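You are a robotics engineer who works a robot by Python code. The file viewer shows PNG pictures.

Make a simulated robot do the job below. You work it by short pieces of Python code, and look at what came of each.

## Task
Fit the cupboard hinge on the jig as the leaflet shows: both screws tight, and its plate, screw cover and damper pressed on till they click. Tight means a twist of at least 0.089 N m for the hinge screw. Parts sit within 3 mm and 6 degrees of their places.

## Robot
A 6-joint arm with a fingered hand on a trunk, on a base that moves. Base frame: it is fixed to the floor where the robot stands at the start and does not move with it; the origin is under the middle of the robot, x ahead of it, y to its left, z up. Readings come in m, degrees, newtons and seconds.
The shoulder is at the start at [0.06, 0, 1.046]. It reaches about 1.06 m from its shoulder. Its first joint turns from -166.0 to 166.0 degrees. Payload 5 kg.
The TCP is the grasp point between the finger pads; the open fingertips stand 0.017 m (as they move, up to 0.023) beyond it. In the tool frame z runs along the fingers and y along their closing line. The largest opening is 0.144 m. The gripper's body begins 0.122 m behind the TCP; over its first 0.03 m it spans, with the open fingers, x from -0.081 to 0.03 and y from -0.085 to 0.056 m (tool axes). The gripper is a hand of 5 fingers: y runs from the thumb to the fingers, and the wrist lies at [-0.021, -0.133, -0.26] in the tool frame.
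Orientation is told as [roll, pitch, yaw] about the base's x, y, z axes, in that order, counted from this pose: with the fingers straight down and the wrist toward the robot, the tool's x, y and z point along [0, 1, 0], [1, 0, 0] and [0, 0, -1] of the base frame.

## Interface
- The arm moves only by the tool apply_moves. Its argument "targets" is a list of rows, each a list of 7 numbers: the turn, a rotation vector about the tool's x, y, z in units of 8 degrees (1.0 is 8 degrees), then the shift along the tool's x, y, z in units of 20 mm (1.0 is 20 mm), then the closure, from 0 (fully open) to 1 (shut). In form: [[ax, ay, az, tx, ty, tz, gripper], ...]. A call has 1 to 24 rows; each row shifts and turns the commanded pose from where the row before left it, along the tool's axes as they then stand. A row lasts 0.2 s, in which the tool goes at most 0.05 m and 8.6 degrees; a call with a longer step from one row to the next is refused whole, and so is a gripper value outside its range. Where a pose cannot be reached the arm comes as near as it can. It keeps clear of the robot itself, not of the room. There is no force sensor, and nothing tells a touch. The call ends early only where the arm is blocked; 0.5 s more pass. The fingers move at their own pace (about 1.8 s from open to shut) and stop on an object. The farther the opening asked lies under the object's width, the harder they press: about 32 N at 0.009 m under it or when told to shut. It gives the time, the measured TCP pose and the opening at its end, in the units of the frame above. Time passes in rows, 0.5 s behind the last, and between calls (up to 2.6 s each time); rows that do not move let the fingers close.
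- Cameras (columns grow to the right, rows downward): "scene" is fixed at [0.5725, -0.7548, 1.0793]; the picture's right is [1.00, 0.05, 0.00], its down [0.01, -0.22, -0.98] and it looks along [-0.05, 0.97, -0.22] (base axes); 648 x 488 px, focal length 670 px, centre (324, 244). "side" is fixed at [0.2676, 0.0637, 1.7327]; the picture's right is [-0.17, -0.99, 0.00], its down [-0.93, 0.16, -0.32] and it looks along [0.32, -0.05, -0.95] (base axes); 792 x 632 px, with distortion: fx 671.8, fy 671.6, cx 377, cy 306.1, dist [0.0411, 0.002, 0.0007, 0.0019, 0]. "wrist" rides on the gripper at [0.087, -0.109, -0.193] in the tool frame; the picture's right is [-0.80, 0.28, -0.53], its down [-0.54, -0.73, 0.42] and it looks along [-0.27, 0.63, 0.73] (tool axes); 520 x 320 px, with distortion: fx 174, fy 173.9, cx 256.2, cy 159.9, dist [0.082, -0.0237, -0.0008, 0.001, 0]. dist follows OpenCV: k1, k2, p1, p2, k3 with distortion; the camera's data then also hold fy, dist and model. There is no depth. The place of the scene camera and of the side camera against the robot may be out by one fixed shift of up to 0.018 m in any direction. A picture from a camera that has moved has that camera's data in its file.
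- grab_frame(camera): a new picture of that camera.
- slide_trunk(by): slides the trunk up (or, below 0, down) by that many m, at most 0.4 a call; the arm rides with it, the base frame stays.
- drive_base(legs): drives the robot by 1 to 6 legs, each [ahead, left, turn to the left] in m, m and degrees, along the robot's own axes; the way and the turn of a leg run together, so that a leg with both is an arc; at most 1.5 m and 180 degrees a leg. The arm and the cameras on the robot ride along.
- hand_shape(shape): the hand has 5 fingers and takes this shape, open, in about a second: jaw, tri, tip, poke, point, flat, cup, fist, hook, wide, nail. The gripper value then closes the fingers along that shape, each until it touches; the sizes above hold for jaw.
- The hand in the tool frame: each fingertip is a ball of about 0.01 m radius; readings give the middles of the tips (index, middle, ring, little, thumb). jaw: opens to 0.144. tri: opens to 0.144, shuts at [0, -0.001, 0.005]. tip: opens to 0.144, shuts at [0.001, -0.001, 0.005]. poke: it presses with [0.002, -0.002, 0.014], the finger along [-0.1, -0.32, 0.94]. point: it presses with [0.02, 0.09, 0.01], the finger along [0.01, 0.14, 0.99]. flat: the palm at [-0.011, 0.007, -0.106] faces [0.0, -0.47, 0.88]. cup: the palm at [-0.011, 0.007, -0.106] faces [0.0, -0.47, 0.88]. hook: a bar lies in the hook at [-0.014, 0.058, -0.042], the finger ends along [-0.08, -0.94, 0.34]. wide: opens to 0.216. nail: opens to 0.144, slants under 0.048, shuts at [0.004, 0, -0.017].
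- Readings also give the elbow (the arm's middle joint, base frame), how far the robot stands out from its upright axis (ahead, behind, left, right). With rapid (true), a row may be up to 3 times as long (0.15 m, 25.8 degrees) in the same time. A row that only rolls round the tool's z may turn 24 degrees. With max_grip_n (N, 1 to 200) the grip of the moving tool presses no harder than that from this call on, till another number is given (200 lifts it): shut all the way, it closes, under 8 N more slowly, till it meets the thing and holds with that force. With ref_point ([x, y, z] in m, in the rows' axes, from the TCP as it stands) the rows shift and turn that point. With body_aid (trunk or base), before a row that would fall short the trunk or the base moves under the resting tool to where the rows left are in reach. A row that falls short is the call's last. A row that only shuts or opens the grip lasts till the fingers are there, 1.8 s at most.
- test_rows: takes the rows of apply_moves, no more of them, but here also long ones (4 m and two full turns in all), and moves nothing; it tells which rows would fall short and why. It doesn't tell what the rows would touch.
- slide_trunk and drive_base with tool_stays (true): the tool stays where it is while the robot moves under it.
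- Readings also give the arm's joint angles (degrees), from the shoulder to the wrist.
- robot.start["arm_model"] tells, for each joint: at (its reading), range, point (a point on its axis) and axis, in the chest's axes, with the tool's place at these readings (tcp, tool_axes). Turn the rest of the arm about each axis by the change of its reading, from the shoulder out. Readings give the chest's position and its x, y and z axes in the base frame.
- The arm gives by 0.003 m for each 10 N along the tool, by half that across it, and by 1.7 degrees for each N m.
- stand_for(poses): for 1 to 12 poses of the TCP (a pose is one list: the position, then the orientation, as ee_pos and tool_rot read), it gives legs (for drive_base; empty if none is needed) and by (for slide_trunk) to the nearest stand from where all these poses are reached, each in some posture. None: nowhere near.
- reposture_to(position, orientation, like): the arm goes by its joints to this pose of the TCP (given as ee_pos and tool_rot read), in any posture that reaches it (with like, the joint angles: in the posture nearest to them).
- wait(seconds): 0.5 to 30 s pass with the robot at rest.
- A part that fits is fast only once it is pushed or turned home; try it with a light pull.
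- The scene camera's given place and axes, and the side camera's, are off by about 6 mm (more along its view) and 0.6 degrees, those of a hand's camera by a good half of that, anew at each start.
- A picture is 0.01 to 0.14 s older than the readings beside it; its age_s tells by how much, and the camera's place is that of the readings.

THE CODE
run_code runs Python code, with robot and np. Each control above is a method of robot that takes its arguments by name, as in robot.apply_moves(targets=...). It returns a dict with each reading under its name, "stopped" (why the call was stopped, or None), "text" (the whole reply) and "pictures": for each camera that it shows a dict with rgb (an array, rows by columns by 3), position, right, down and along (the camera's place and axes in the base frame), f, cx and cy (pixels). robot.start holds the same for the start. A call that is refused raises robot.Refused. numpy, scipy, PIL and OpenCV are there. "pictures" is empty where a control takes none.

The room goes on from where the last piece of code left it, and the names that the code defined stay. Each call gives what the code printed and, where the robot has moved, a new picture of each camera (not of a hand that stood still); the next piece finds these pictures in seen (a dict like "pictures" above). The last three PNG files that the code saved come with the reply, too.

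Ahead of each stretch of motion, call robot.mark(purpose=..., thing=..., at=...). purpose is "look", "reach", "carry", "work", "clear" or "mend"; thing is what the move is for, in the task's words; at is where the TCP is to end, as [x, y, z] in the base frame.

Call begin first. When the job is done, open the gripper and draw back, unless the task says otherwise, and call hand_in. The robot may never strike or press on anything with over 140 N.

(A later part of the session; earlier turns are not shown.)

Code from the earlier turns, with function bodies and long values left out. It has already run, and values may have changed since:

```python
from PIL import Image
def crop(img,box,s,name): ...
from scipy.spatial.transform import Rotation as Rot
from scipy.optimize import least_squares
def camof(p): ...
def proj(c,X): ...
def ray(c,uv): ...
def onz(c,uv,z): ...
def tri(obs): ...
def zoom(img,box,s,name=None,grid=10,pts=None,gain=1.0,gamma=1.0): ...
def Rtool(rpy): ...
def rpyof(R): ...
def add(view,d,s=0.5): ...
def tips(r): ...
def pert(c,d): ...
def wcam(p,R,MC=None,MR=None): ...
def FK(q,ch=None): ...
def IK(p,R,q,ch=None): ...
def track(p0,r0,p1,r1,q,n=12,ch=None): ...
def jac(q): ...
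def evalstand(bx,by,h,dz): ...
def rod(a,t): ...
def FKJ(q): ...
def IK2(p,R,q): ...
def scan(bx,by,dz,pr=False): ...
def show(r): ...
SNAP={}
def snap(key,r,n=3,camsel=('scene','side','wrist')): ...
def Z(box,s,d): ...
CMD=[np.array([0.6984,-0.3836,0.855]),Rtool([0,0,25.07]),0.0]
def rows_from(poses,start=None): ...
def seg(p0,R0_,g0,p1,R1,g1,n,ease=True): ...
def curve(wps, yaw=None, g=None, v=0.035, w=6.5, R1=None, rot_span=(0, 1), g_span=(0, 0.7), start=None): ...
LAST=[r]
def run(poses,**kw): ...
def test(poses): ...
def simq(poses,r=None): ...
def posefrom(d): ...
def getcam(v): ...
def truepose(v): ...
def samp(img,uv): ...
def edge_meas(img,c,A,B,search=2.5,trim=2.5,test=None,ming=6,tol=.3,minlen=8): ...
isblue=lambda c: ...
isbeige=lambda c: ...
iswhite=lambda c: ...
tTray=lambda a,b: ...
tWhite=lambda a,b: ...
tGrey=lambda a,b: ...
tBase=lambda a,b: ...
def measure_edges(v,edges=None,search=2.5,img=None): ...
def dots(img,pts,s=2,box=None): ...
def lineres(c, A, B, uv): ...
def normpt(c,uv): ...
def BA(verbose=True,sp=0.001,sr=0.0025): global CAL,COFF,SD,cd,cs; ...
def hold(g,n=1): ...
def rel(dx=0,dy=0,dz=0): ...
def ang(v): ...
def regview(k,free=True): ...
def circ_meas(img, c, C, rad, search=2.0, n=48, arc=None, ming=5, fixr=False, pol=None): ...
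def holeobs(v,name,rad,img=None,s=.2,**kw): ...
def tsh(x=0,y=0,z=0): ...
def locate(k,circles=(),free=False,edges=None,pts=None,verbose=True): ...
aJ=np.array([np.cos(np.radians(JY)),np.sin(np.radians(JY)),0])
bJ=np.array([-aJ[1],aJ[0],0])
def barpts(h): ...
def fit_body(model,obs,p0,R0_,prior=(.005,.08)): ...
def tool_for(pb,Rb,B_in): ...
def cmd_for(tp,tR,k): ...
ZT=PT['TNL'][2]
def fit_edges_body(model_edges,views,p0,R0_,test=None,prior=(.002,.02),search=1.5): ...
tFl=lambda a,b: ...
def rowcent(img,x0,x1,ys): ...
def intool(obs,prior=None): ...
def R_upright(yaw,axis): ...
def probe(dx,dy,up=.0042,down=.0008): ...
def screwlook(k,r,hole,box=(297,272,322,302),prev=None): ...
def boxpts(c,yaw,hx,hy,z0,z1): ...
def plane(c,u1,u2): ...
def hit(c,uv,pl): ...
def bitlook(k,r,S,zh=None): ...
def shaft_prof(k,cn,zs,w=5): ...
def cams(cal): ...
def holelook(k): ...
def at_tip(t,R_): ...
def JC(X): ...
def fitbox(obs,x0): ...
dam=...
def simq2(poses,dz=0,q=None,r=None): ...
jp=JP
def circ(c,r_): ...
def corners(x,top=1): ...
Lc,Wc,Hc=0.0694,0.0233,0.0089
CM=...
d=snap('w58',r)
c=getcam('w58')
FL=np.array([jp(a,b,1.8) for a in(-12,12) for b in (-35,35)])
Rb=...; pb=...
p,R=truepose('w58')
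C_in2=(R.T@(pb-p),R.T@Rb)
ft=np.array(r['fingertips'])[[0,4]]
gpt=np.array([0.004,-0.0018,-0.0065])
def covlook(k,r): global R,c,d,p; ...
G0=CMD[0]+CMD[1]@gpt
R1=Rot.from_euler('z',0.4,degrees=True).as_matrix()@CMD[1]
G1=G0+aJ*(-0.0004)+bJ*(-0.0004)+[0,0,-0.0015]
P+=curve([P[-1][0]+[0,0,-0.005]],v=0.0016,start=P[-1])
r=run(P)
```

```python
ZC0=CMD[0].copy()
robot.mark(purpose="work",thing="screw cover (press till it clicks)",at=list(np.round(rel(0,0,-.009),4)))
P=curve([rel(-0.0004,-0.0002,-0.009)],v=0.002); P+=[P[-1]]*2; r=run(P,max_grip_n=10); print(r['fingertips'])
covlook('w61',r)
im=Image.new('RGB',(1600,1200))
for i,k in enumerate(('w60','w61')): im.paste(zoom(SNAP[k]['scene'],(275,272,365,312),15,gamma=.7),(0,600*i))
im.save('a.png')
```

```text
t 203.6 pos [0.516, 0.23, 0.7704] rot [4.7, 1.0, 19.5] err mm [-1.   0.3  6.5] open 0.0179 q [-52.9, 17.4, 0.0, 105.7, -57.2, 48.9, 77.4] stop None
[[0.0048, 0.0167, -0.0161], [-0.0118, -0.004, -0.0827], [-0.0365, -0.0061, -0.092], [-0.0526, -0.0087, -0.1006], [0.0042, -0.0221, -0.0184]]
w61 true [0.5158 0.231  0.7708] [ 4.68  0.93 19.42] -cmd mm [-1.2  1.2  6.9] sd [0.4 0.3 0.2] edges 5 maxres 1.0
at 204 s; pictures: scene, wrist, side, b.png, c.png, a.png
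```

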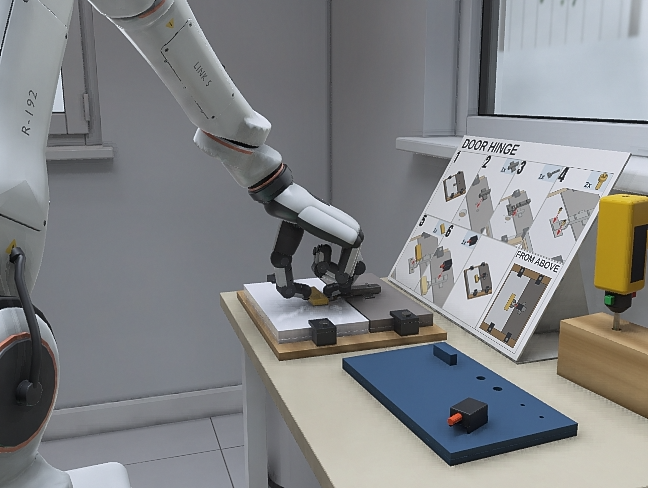

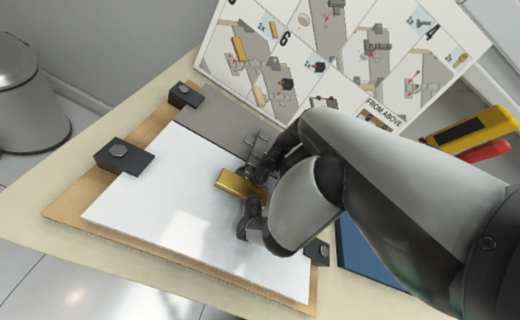

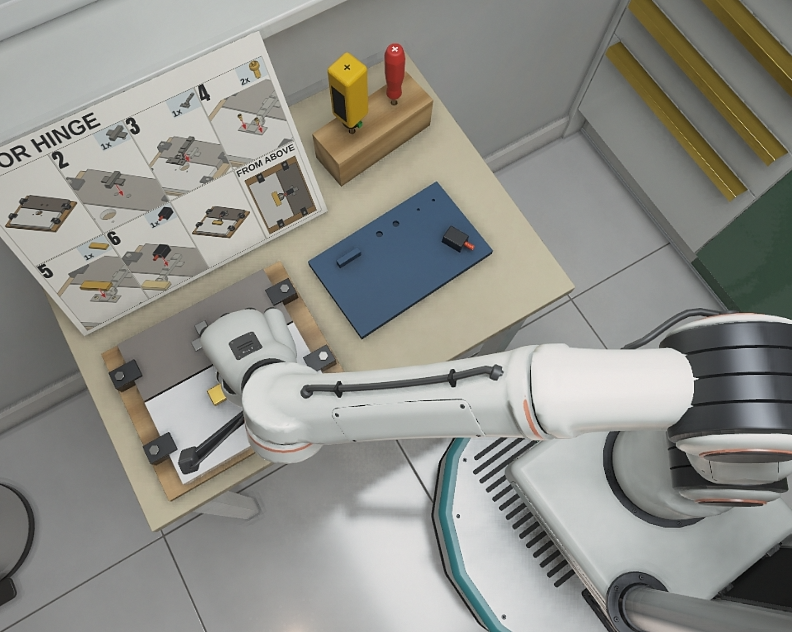

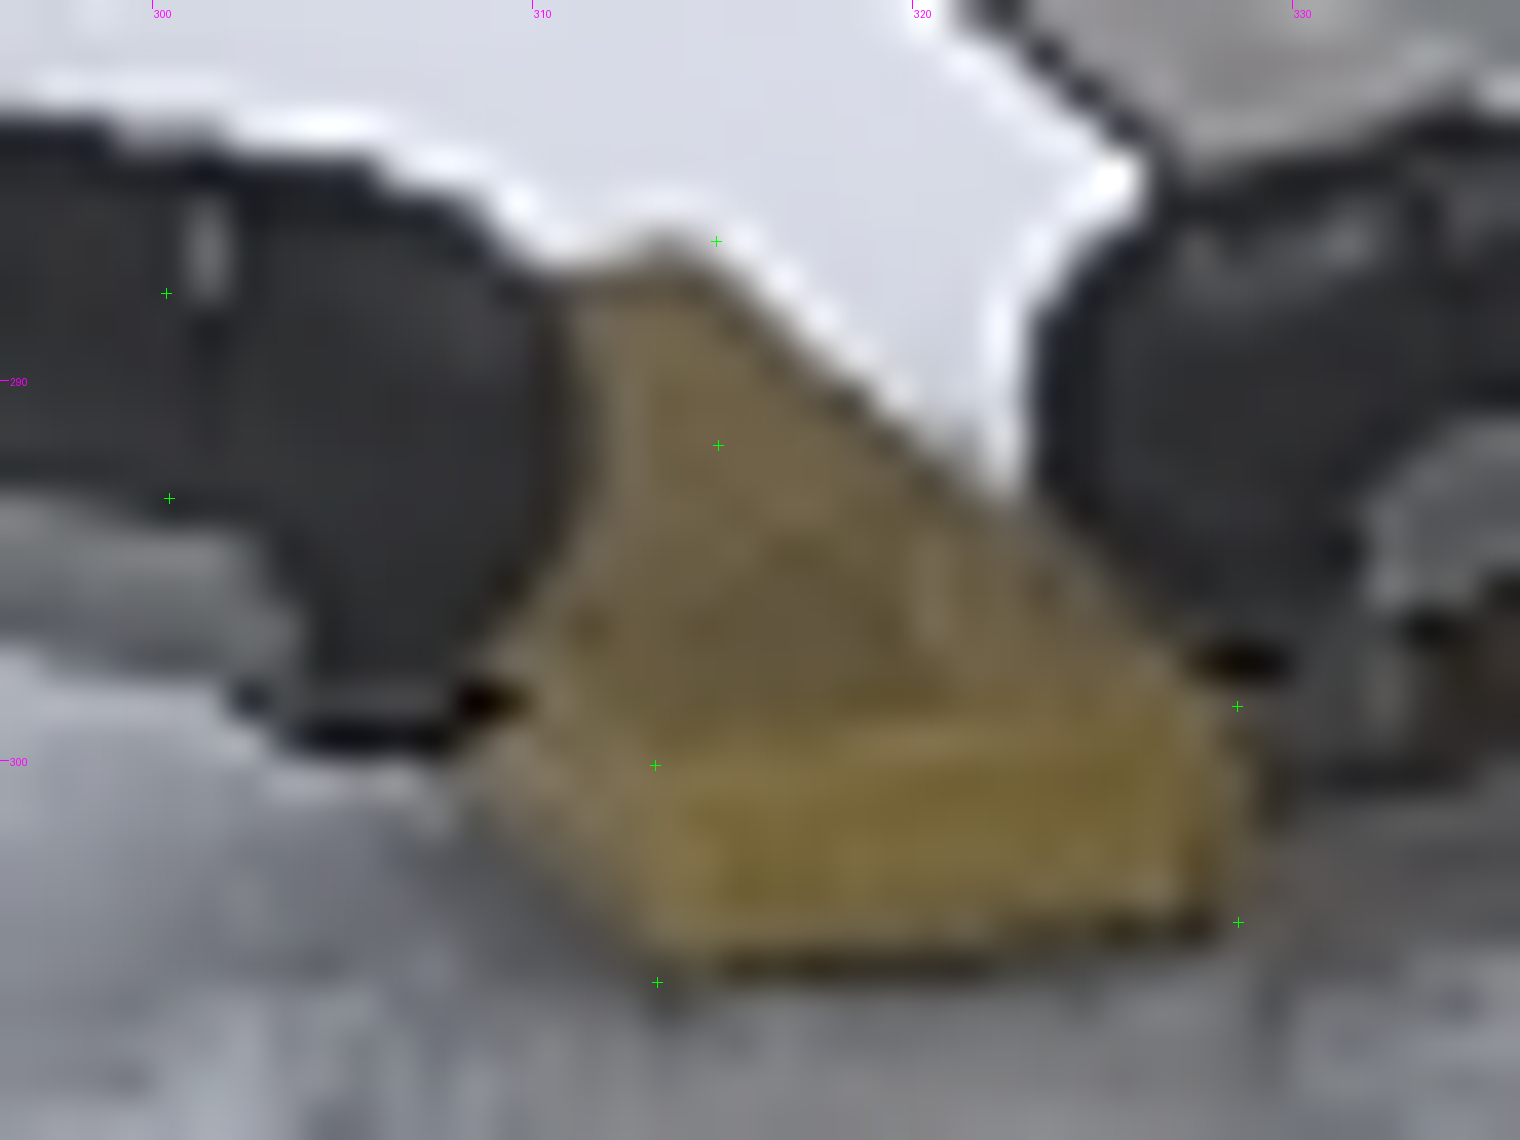

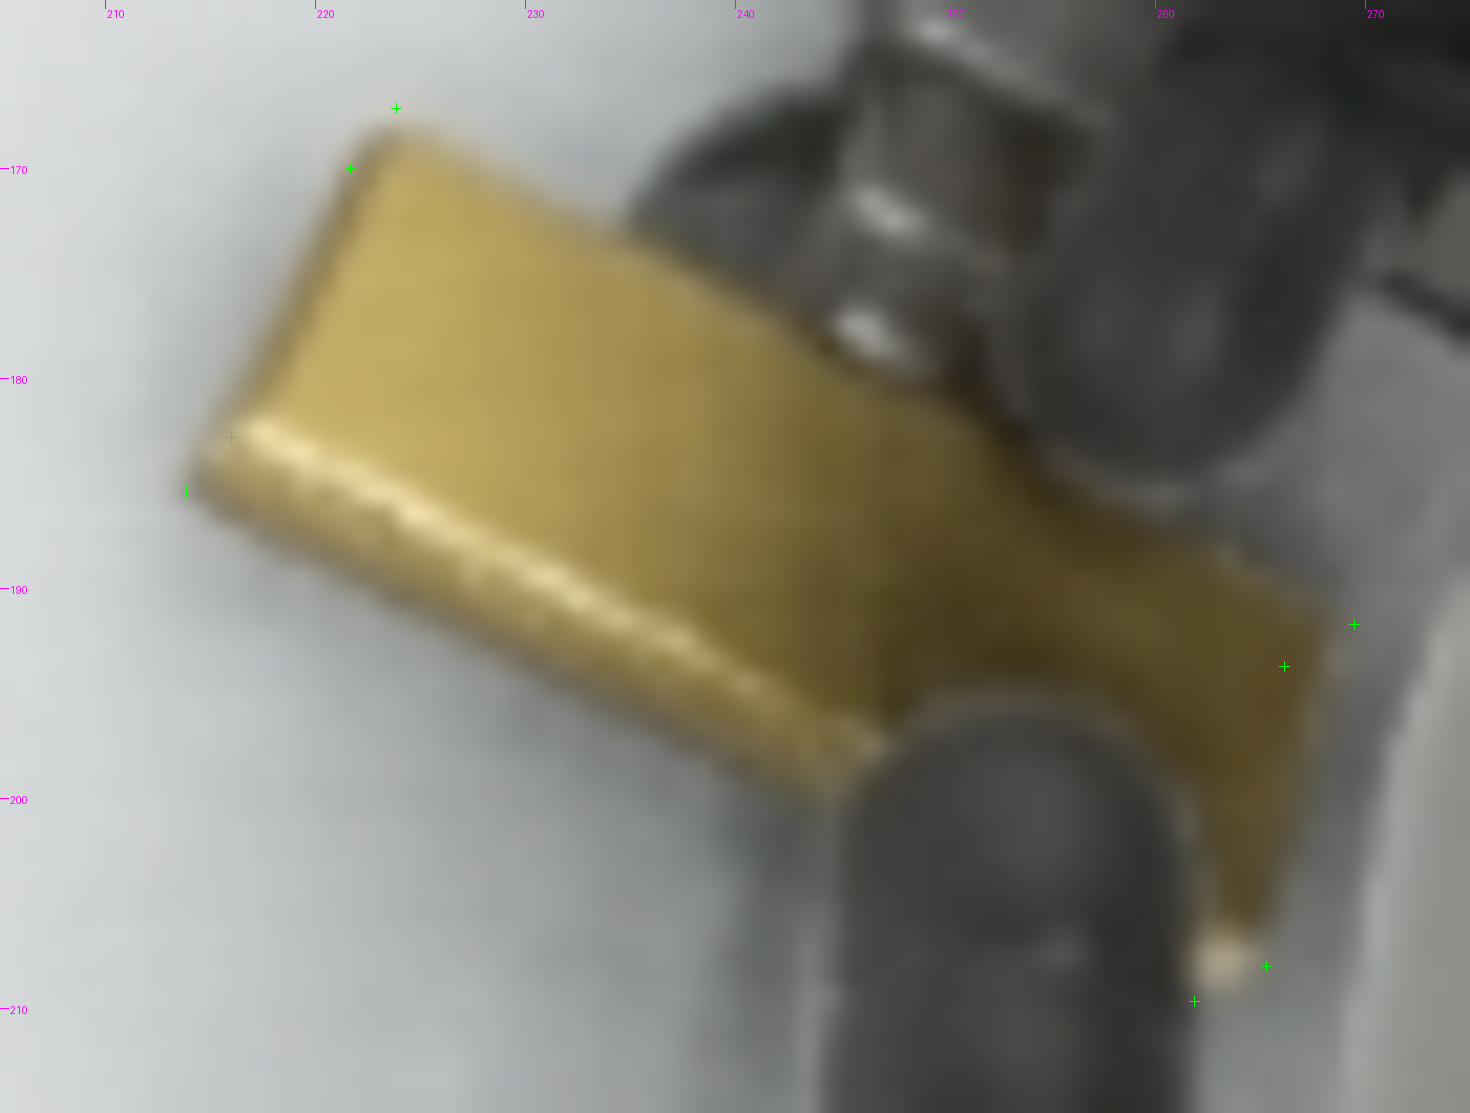

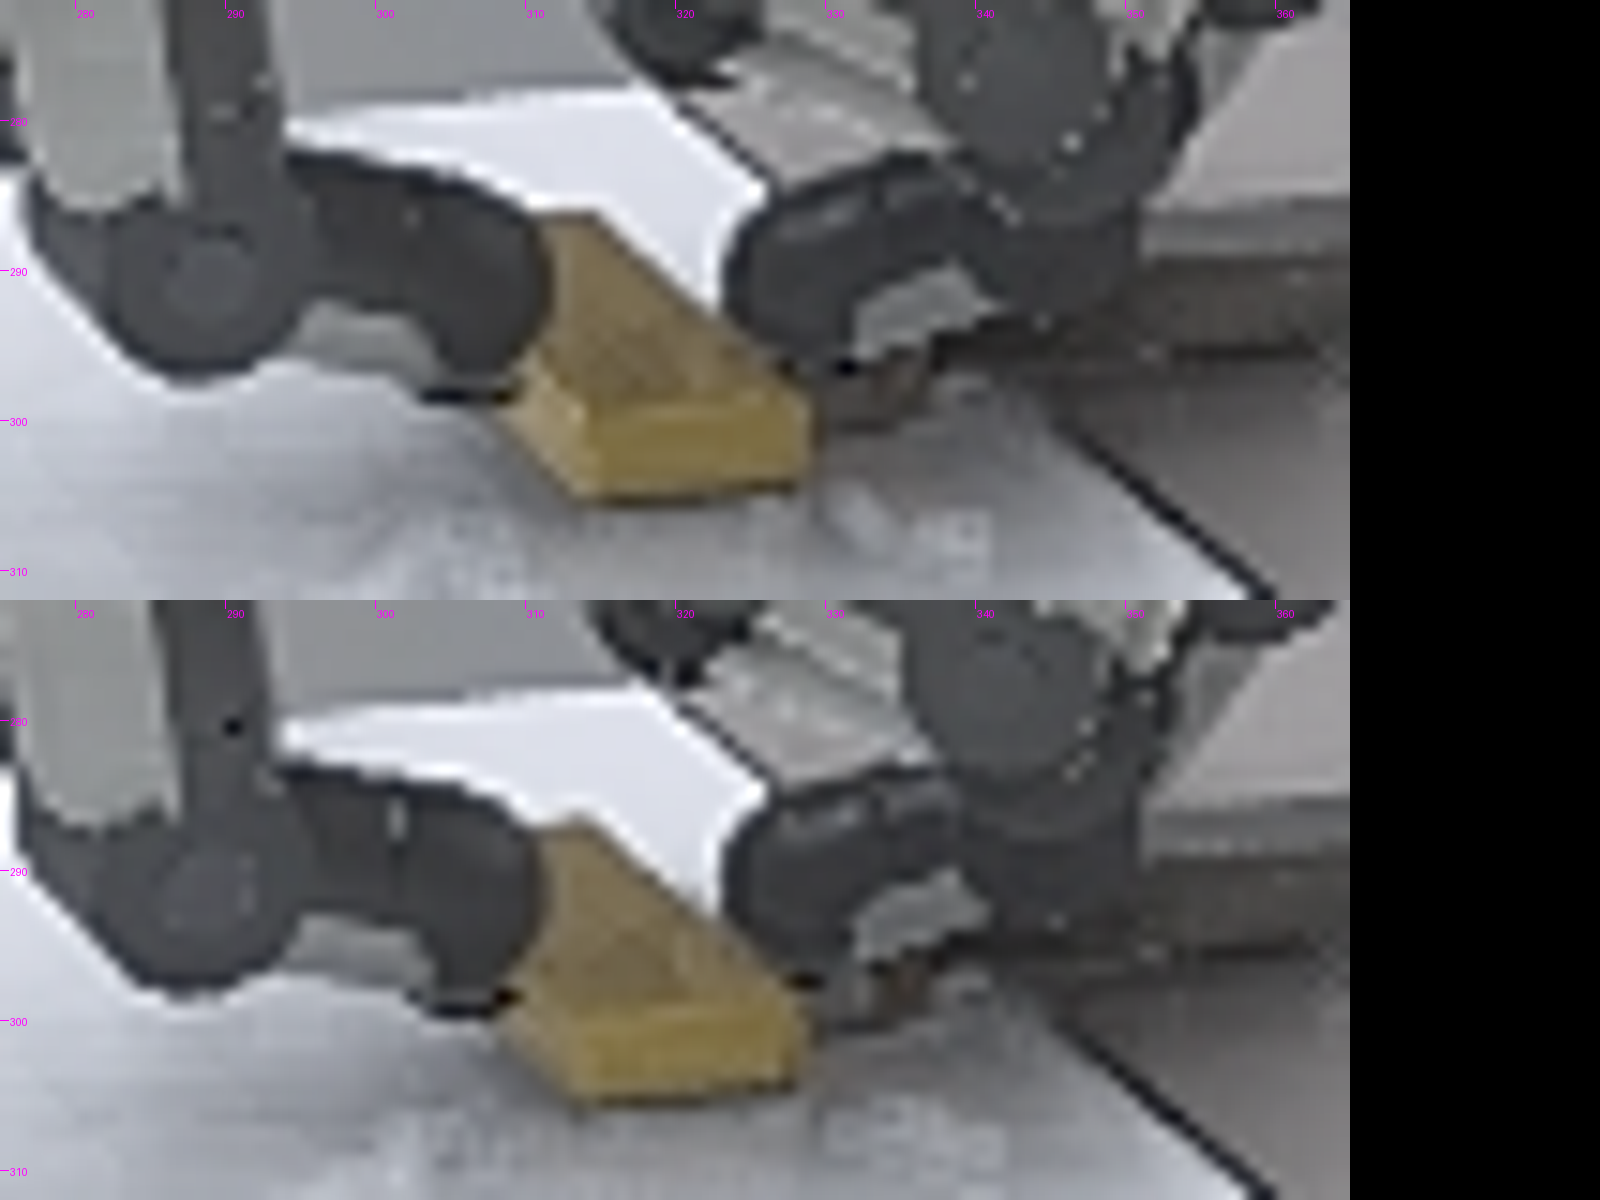

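```python
robot.mark(purpose="work",thing="screw cover (light pull to check)",at=list(np.round(ZC0+[-0.0004,-0.0002,0.0015],4)))
P=curve([ZC0+[-0.0004,-0.0002,0.0015]],v=0.003); r=run(P,max_grip_n=5); print(r['fingertips'])
covlook('w62',r)
im=Image.new('RGB',(1600,1500))
for i,k in enumerate(('w60','w61','w62')): im.paste(zoom(SNAP[k]['scene'],(285,280,355,310),16,gamma=.7),(0,500*i)); im.paste(zoom(SNAP[k]['side'],(200,378,230,410),15,gamma=.7),(1130,500*i))
im.save('a.png')
```

```text
t 204.8 pos [0.5148, 0.2295, 0.7714] rot [4.2, 1.4, 19.7] err mm [-2.2 -0.2 -3. ] open 0.016 q [-52.8, 17.2, 0.0, 105.5, -56.5, 49.3, 76.1] stop None
[[0.0032, 0.0177, -0.0158], [-0.011, -0.004, -0.0817], [-0.0358, -0.0071, -0.0919], [-0.0526, -0.0087, -0.1006], [0.0029, -0.021, -0.0182]]
w62 true [0.5152 0.2308 0.772 ] [ 4.27  1.34 19.65] -cmd mm [-1.8  1.  -2.4] sd [0.4 0.3 0.2] edges 5 maxres 1.3
at 205 s; pictures: scene, wrist, side, b.png, c.png, a.png
```

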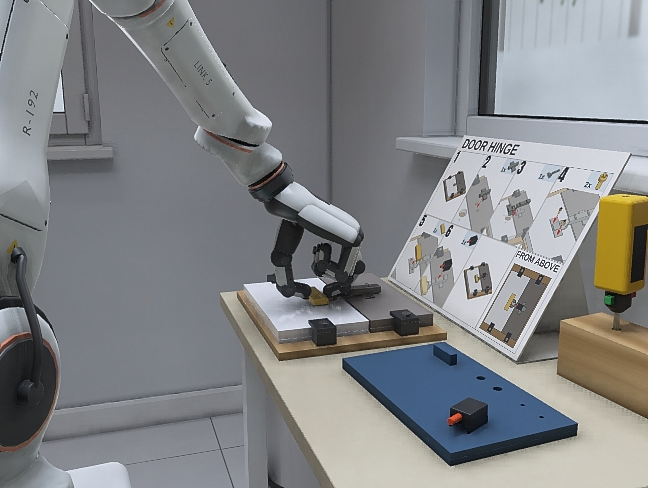

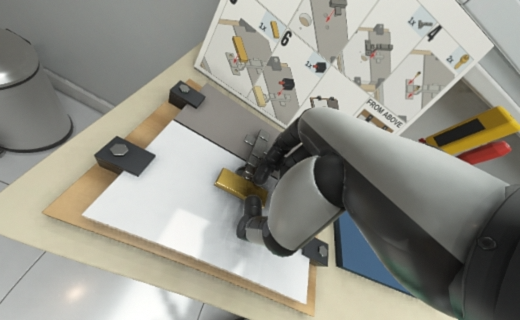

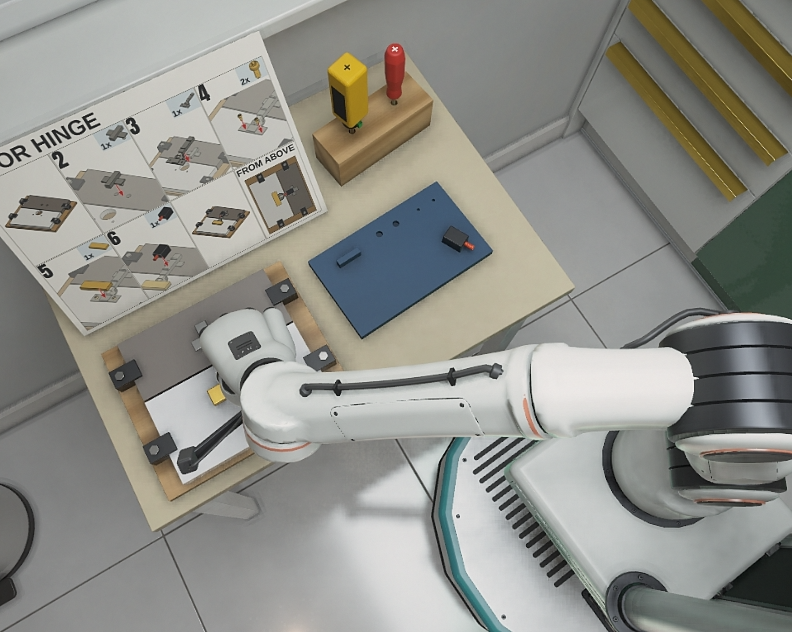

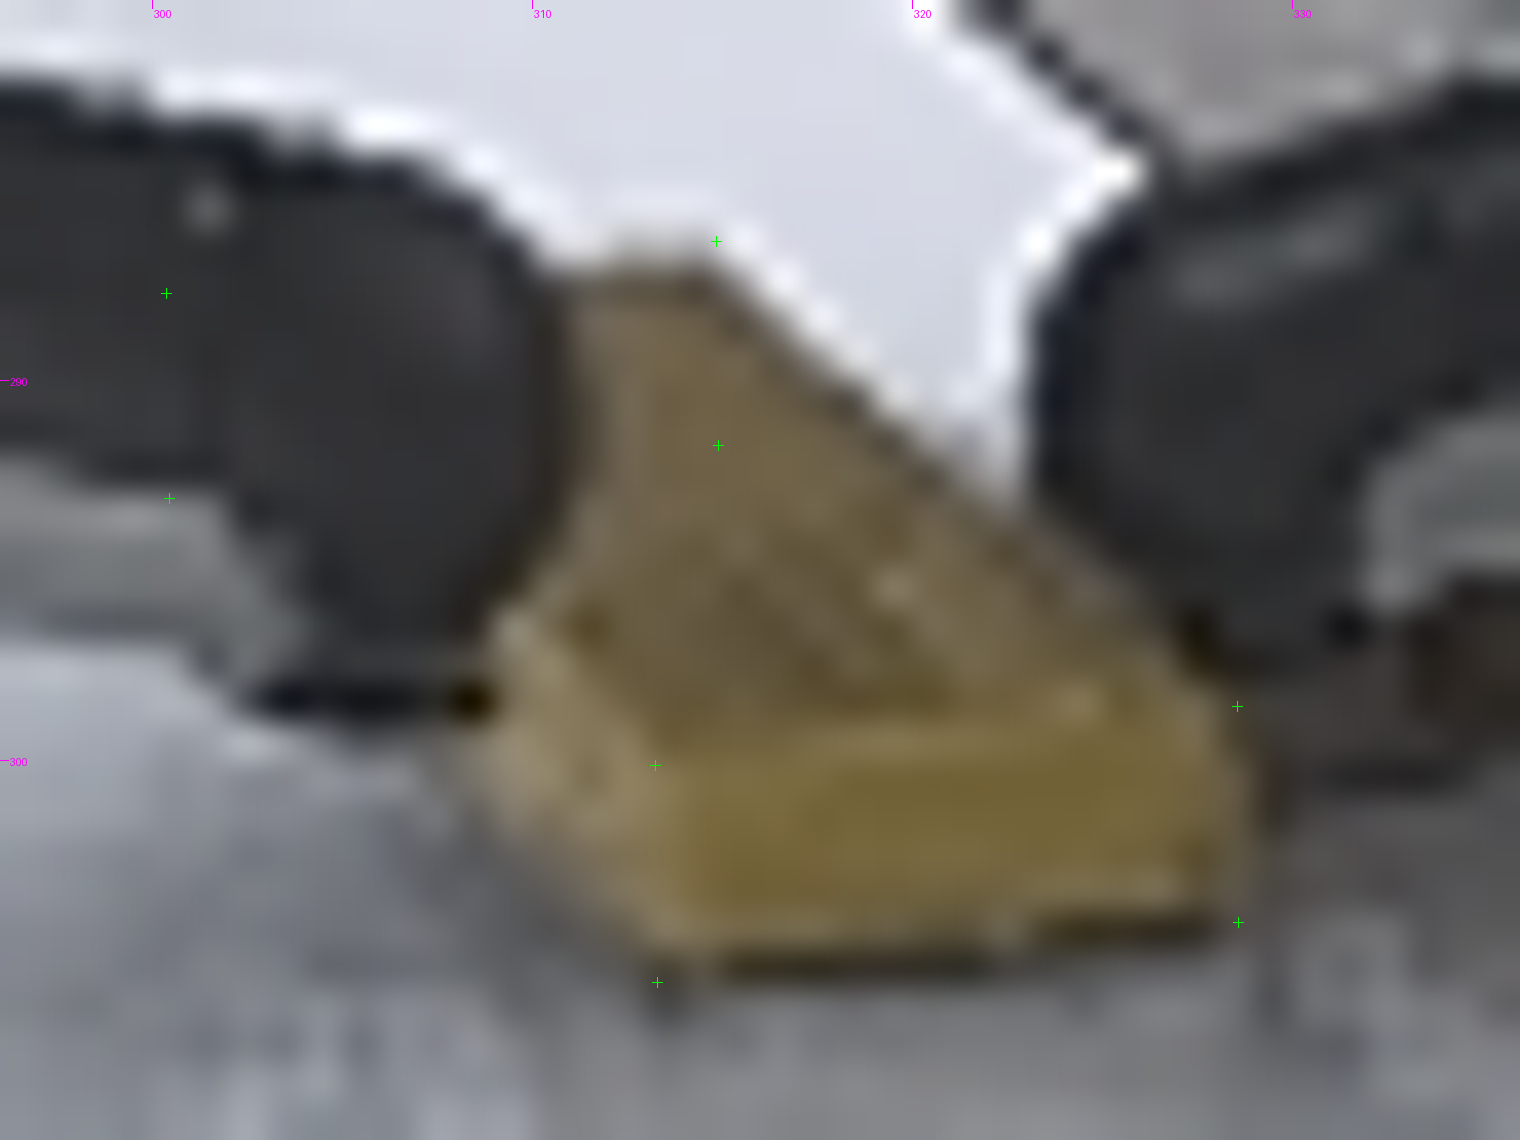

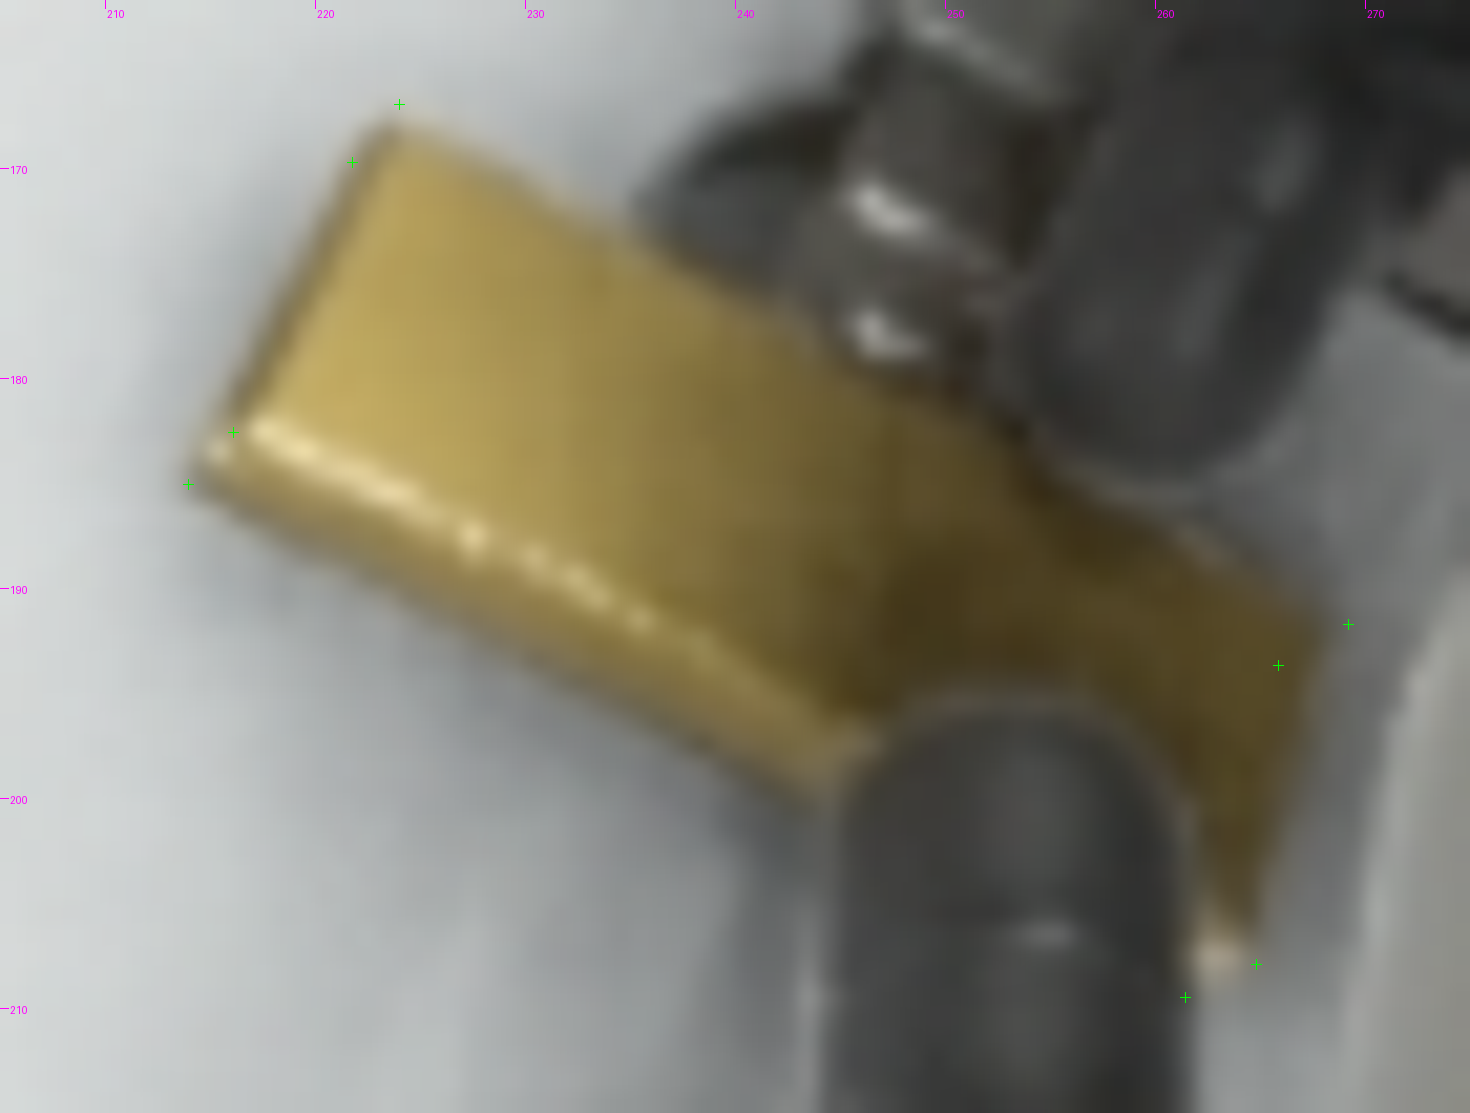

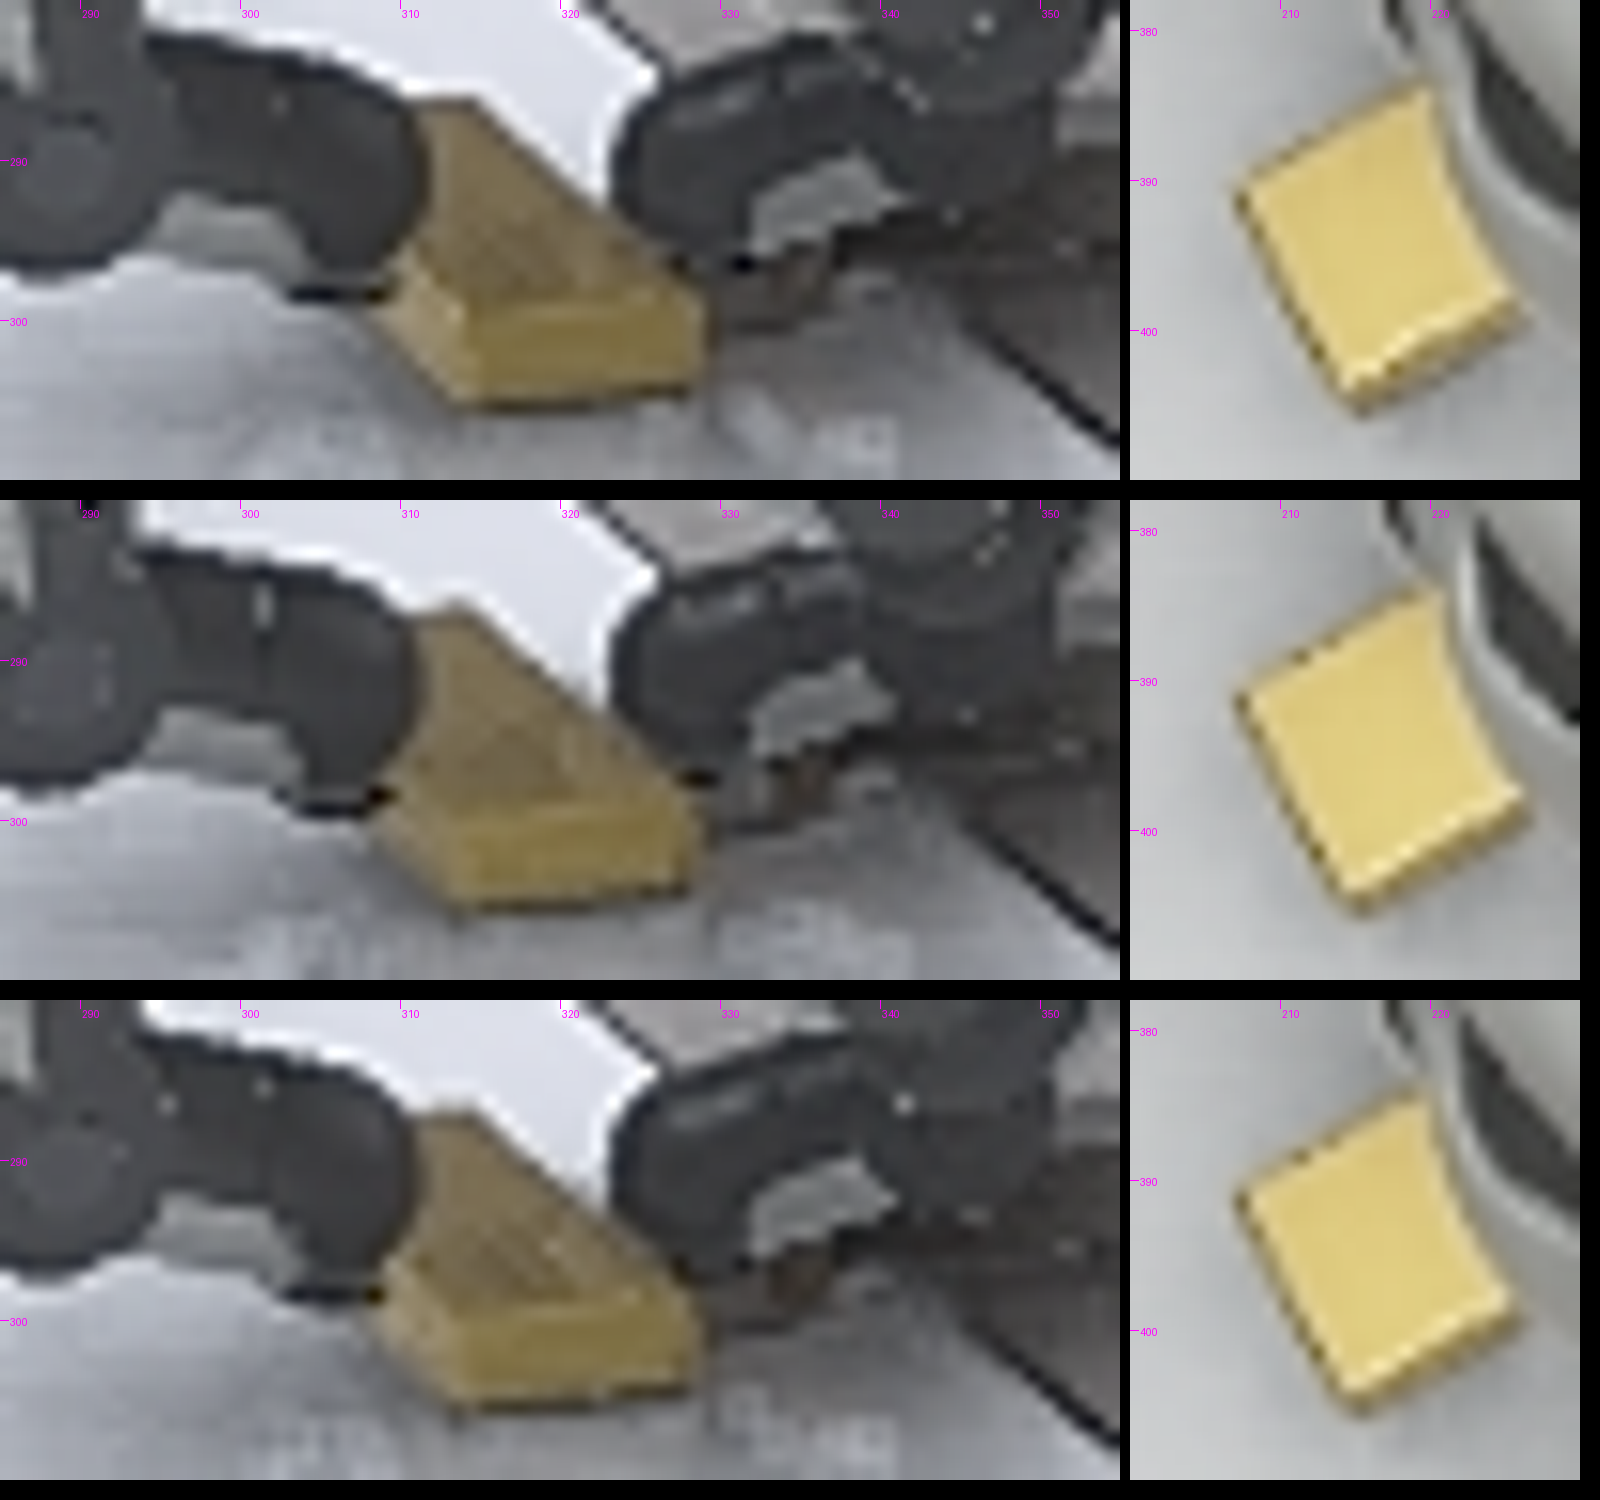

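```python
robot.mark(purpose="clear",thing="screw cover",at=list(np.round(rel(0,0,.045),4)))
r=run(hold(0.82,1)+curve([rel(0,0,.012)],g=0.82,v=0.006,start=[CMD[0],CMD[1],0.82]))
dp_=np.r_[dam[:2],ZT+0.0205]+[0.0014,0.0003,0.0008]
robot.mark(purpose="reach",thing="damper",at=list(np.round(dp_,4)))
P=curve([rel(0,0,.045),[dp_[0]-.01,dp_[1]+.02,0.84],[dp_[0],dp_[1],0.835]],yaw=dam[2]+90,g=0.7,v=0.022,rot_span=(.06,1),w=5.8); print(len(P)); simq(P)
r=run(P)
r=robot.hand_shape(shape='tri'); CMD[2]=0; LAST[0]=r
d=snap('w63',r,n=5); p,R=locate('w63',free=True)
FL2=np.vstack([FL,FL+[0,0,Hc]])
zoom(d['side'],(185,310,275,415),12,'a.png',gamma=.9,pts=proj(cd,FL2))
zoom(d['scene'],(295,275,390,315),16,'b.png',gamma=.7,pts=proj(cs,FL2))
```

```text
t 206.9 pos [0.5162, 0.2307, 0.7856] rot [4.2, 1.4, 19.7] err mm [-0.8  1.  -0.8] open 0.0259 q [-52.8, 16.2, 0.0, 104.9, -55.7, 50.7, 74.1] stop None
22
end q [   8.   15.    0.   99.   -2.  105. -161.] minsv 0.054 max dq 24.7 e 0.0
t 211.8 pos [0.6873, -0.1191, 0.8353] rot [-0.2, -0.2, 137.1] err mm [-1.4 -0.8  0.3] open 0.0413 q [7.8, 14.8, 0.0, 99.5, -1.1, 104.8, -160.7] stop None
w63 true [ 0.6869 -0.1187  0.8349] [  0.13  -0.   137.  ] -cmd mm [-1.8 -0.4 -0.1] sd [0.4 0.8 0.6] edges 6 maxres 0.7
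at 213 s; pictures: scene, wrist, side, a.png, b.png
```

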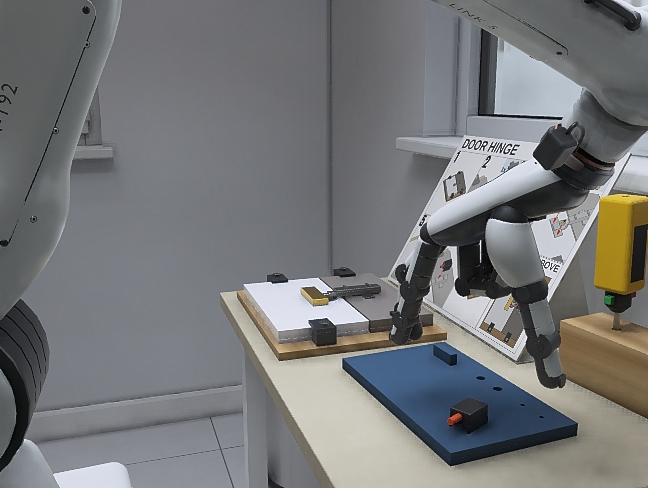

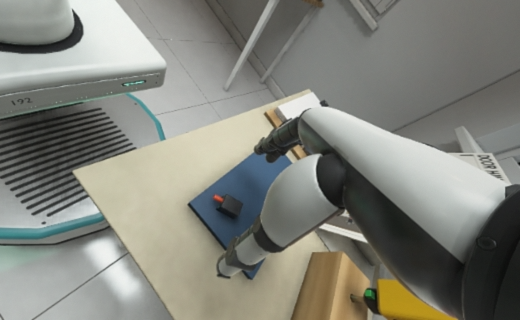

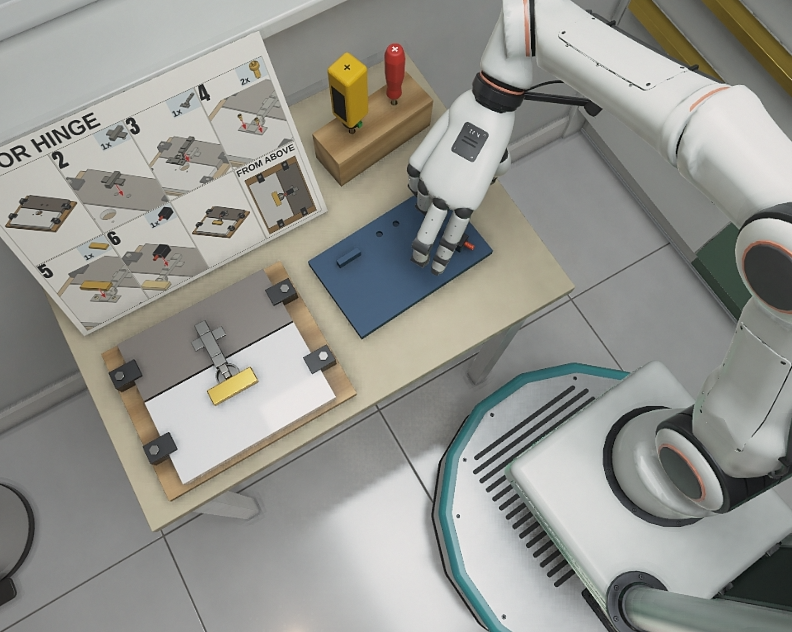

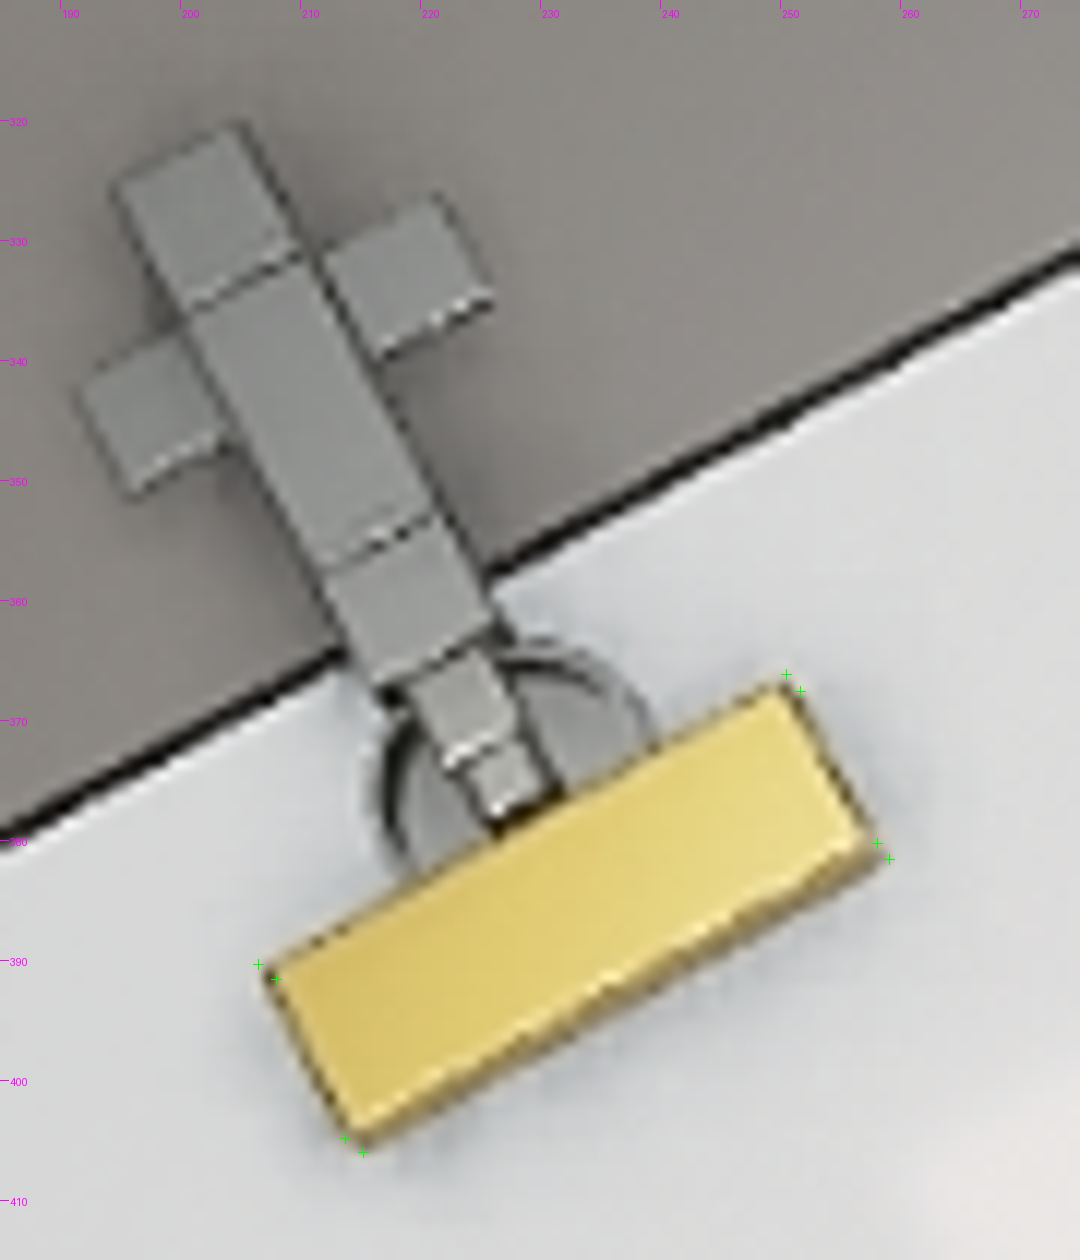

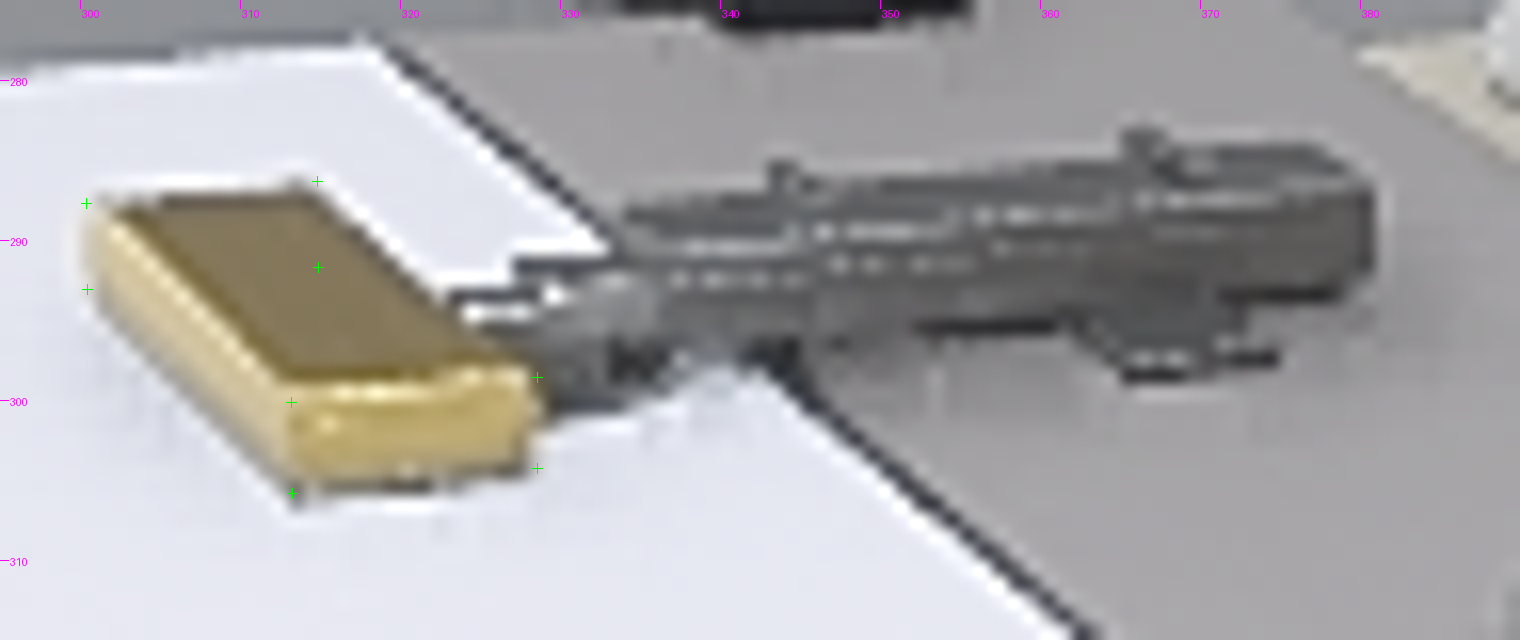

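```python
dp_=np.r_[dam[:2],ZT+0.0205]+[0.0017,0.0004,0.0004]
P=curve([dp_+[0,0,0.025]],g=0.745,v=0.0055,g_span=(0,.55)); P+=curve([dp_],v=0.009,start=P[-1])
r=run(P,max_grip_n=12); print(r['fingertips'])
d=snap('w64',r); p,R=locate('w64',free=True); c=getcam('w64')
ft=np.array(r['fingertips'])[[0,1,4]]; FT=p+ft@R.T
Rd0=Rot.from_euler('z',dam[2],degrees=True).as_matrix(); print(((FT-np.r_[dam[:2],ZT])@Rd0*1e3).round(1))
allp=np.vstack([corners(dam),corners(dam,0),FT])
zoom(d['wrist'],(205,160,295,240),14,'a.png',gamma=.7,pts=proj(c,allp))
zoom(d['scene'],(420,370,520,445),14,'b.png',gamma=.7,pts=proj(cs,allp))
```

```text
t 215.5 pos [0.6867, -0.1181, 0.7741] rot [0.2, 0.0, 137.1] err mm [-2.3  0.1 -0.6] open 0.0375 q [7.7, 18.7, 0.0, 103.5, 3.1, 95.9, -160.5] stop None
[[0.0117, 0.0274, 0.0063], [-0.0141, 0.0268, 0.0048], [-0.0358, -0.01, -0.0793], [-0.0518, -0.0132, -0.0881], [-0.0002, -0.0297, 0.0039]]
w64 true [ 0.6865 -0.119   0.7738] [  0.24  -0.03 137.  ] -cmd mm [-2.5 -0.8 -1. ] sd [0.2 0.3 0.4] edges 6 maxres 1.0
[[-12.4  27.7  13.7]
 [ 13.4  27.   15.1]
 [ -0.8 -29.4  16. ]]
at 215 s; pictures: scene, wrist, side, a.png, b.png
```

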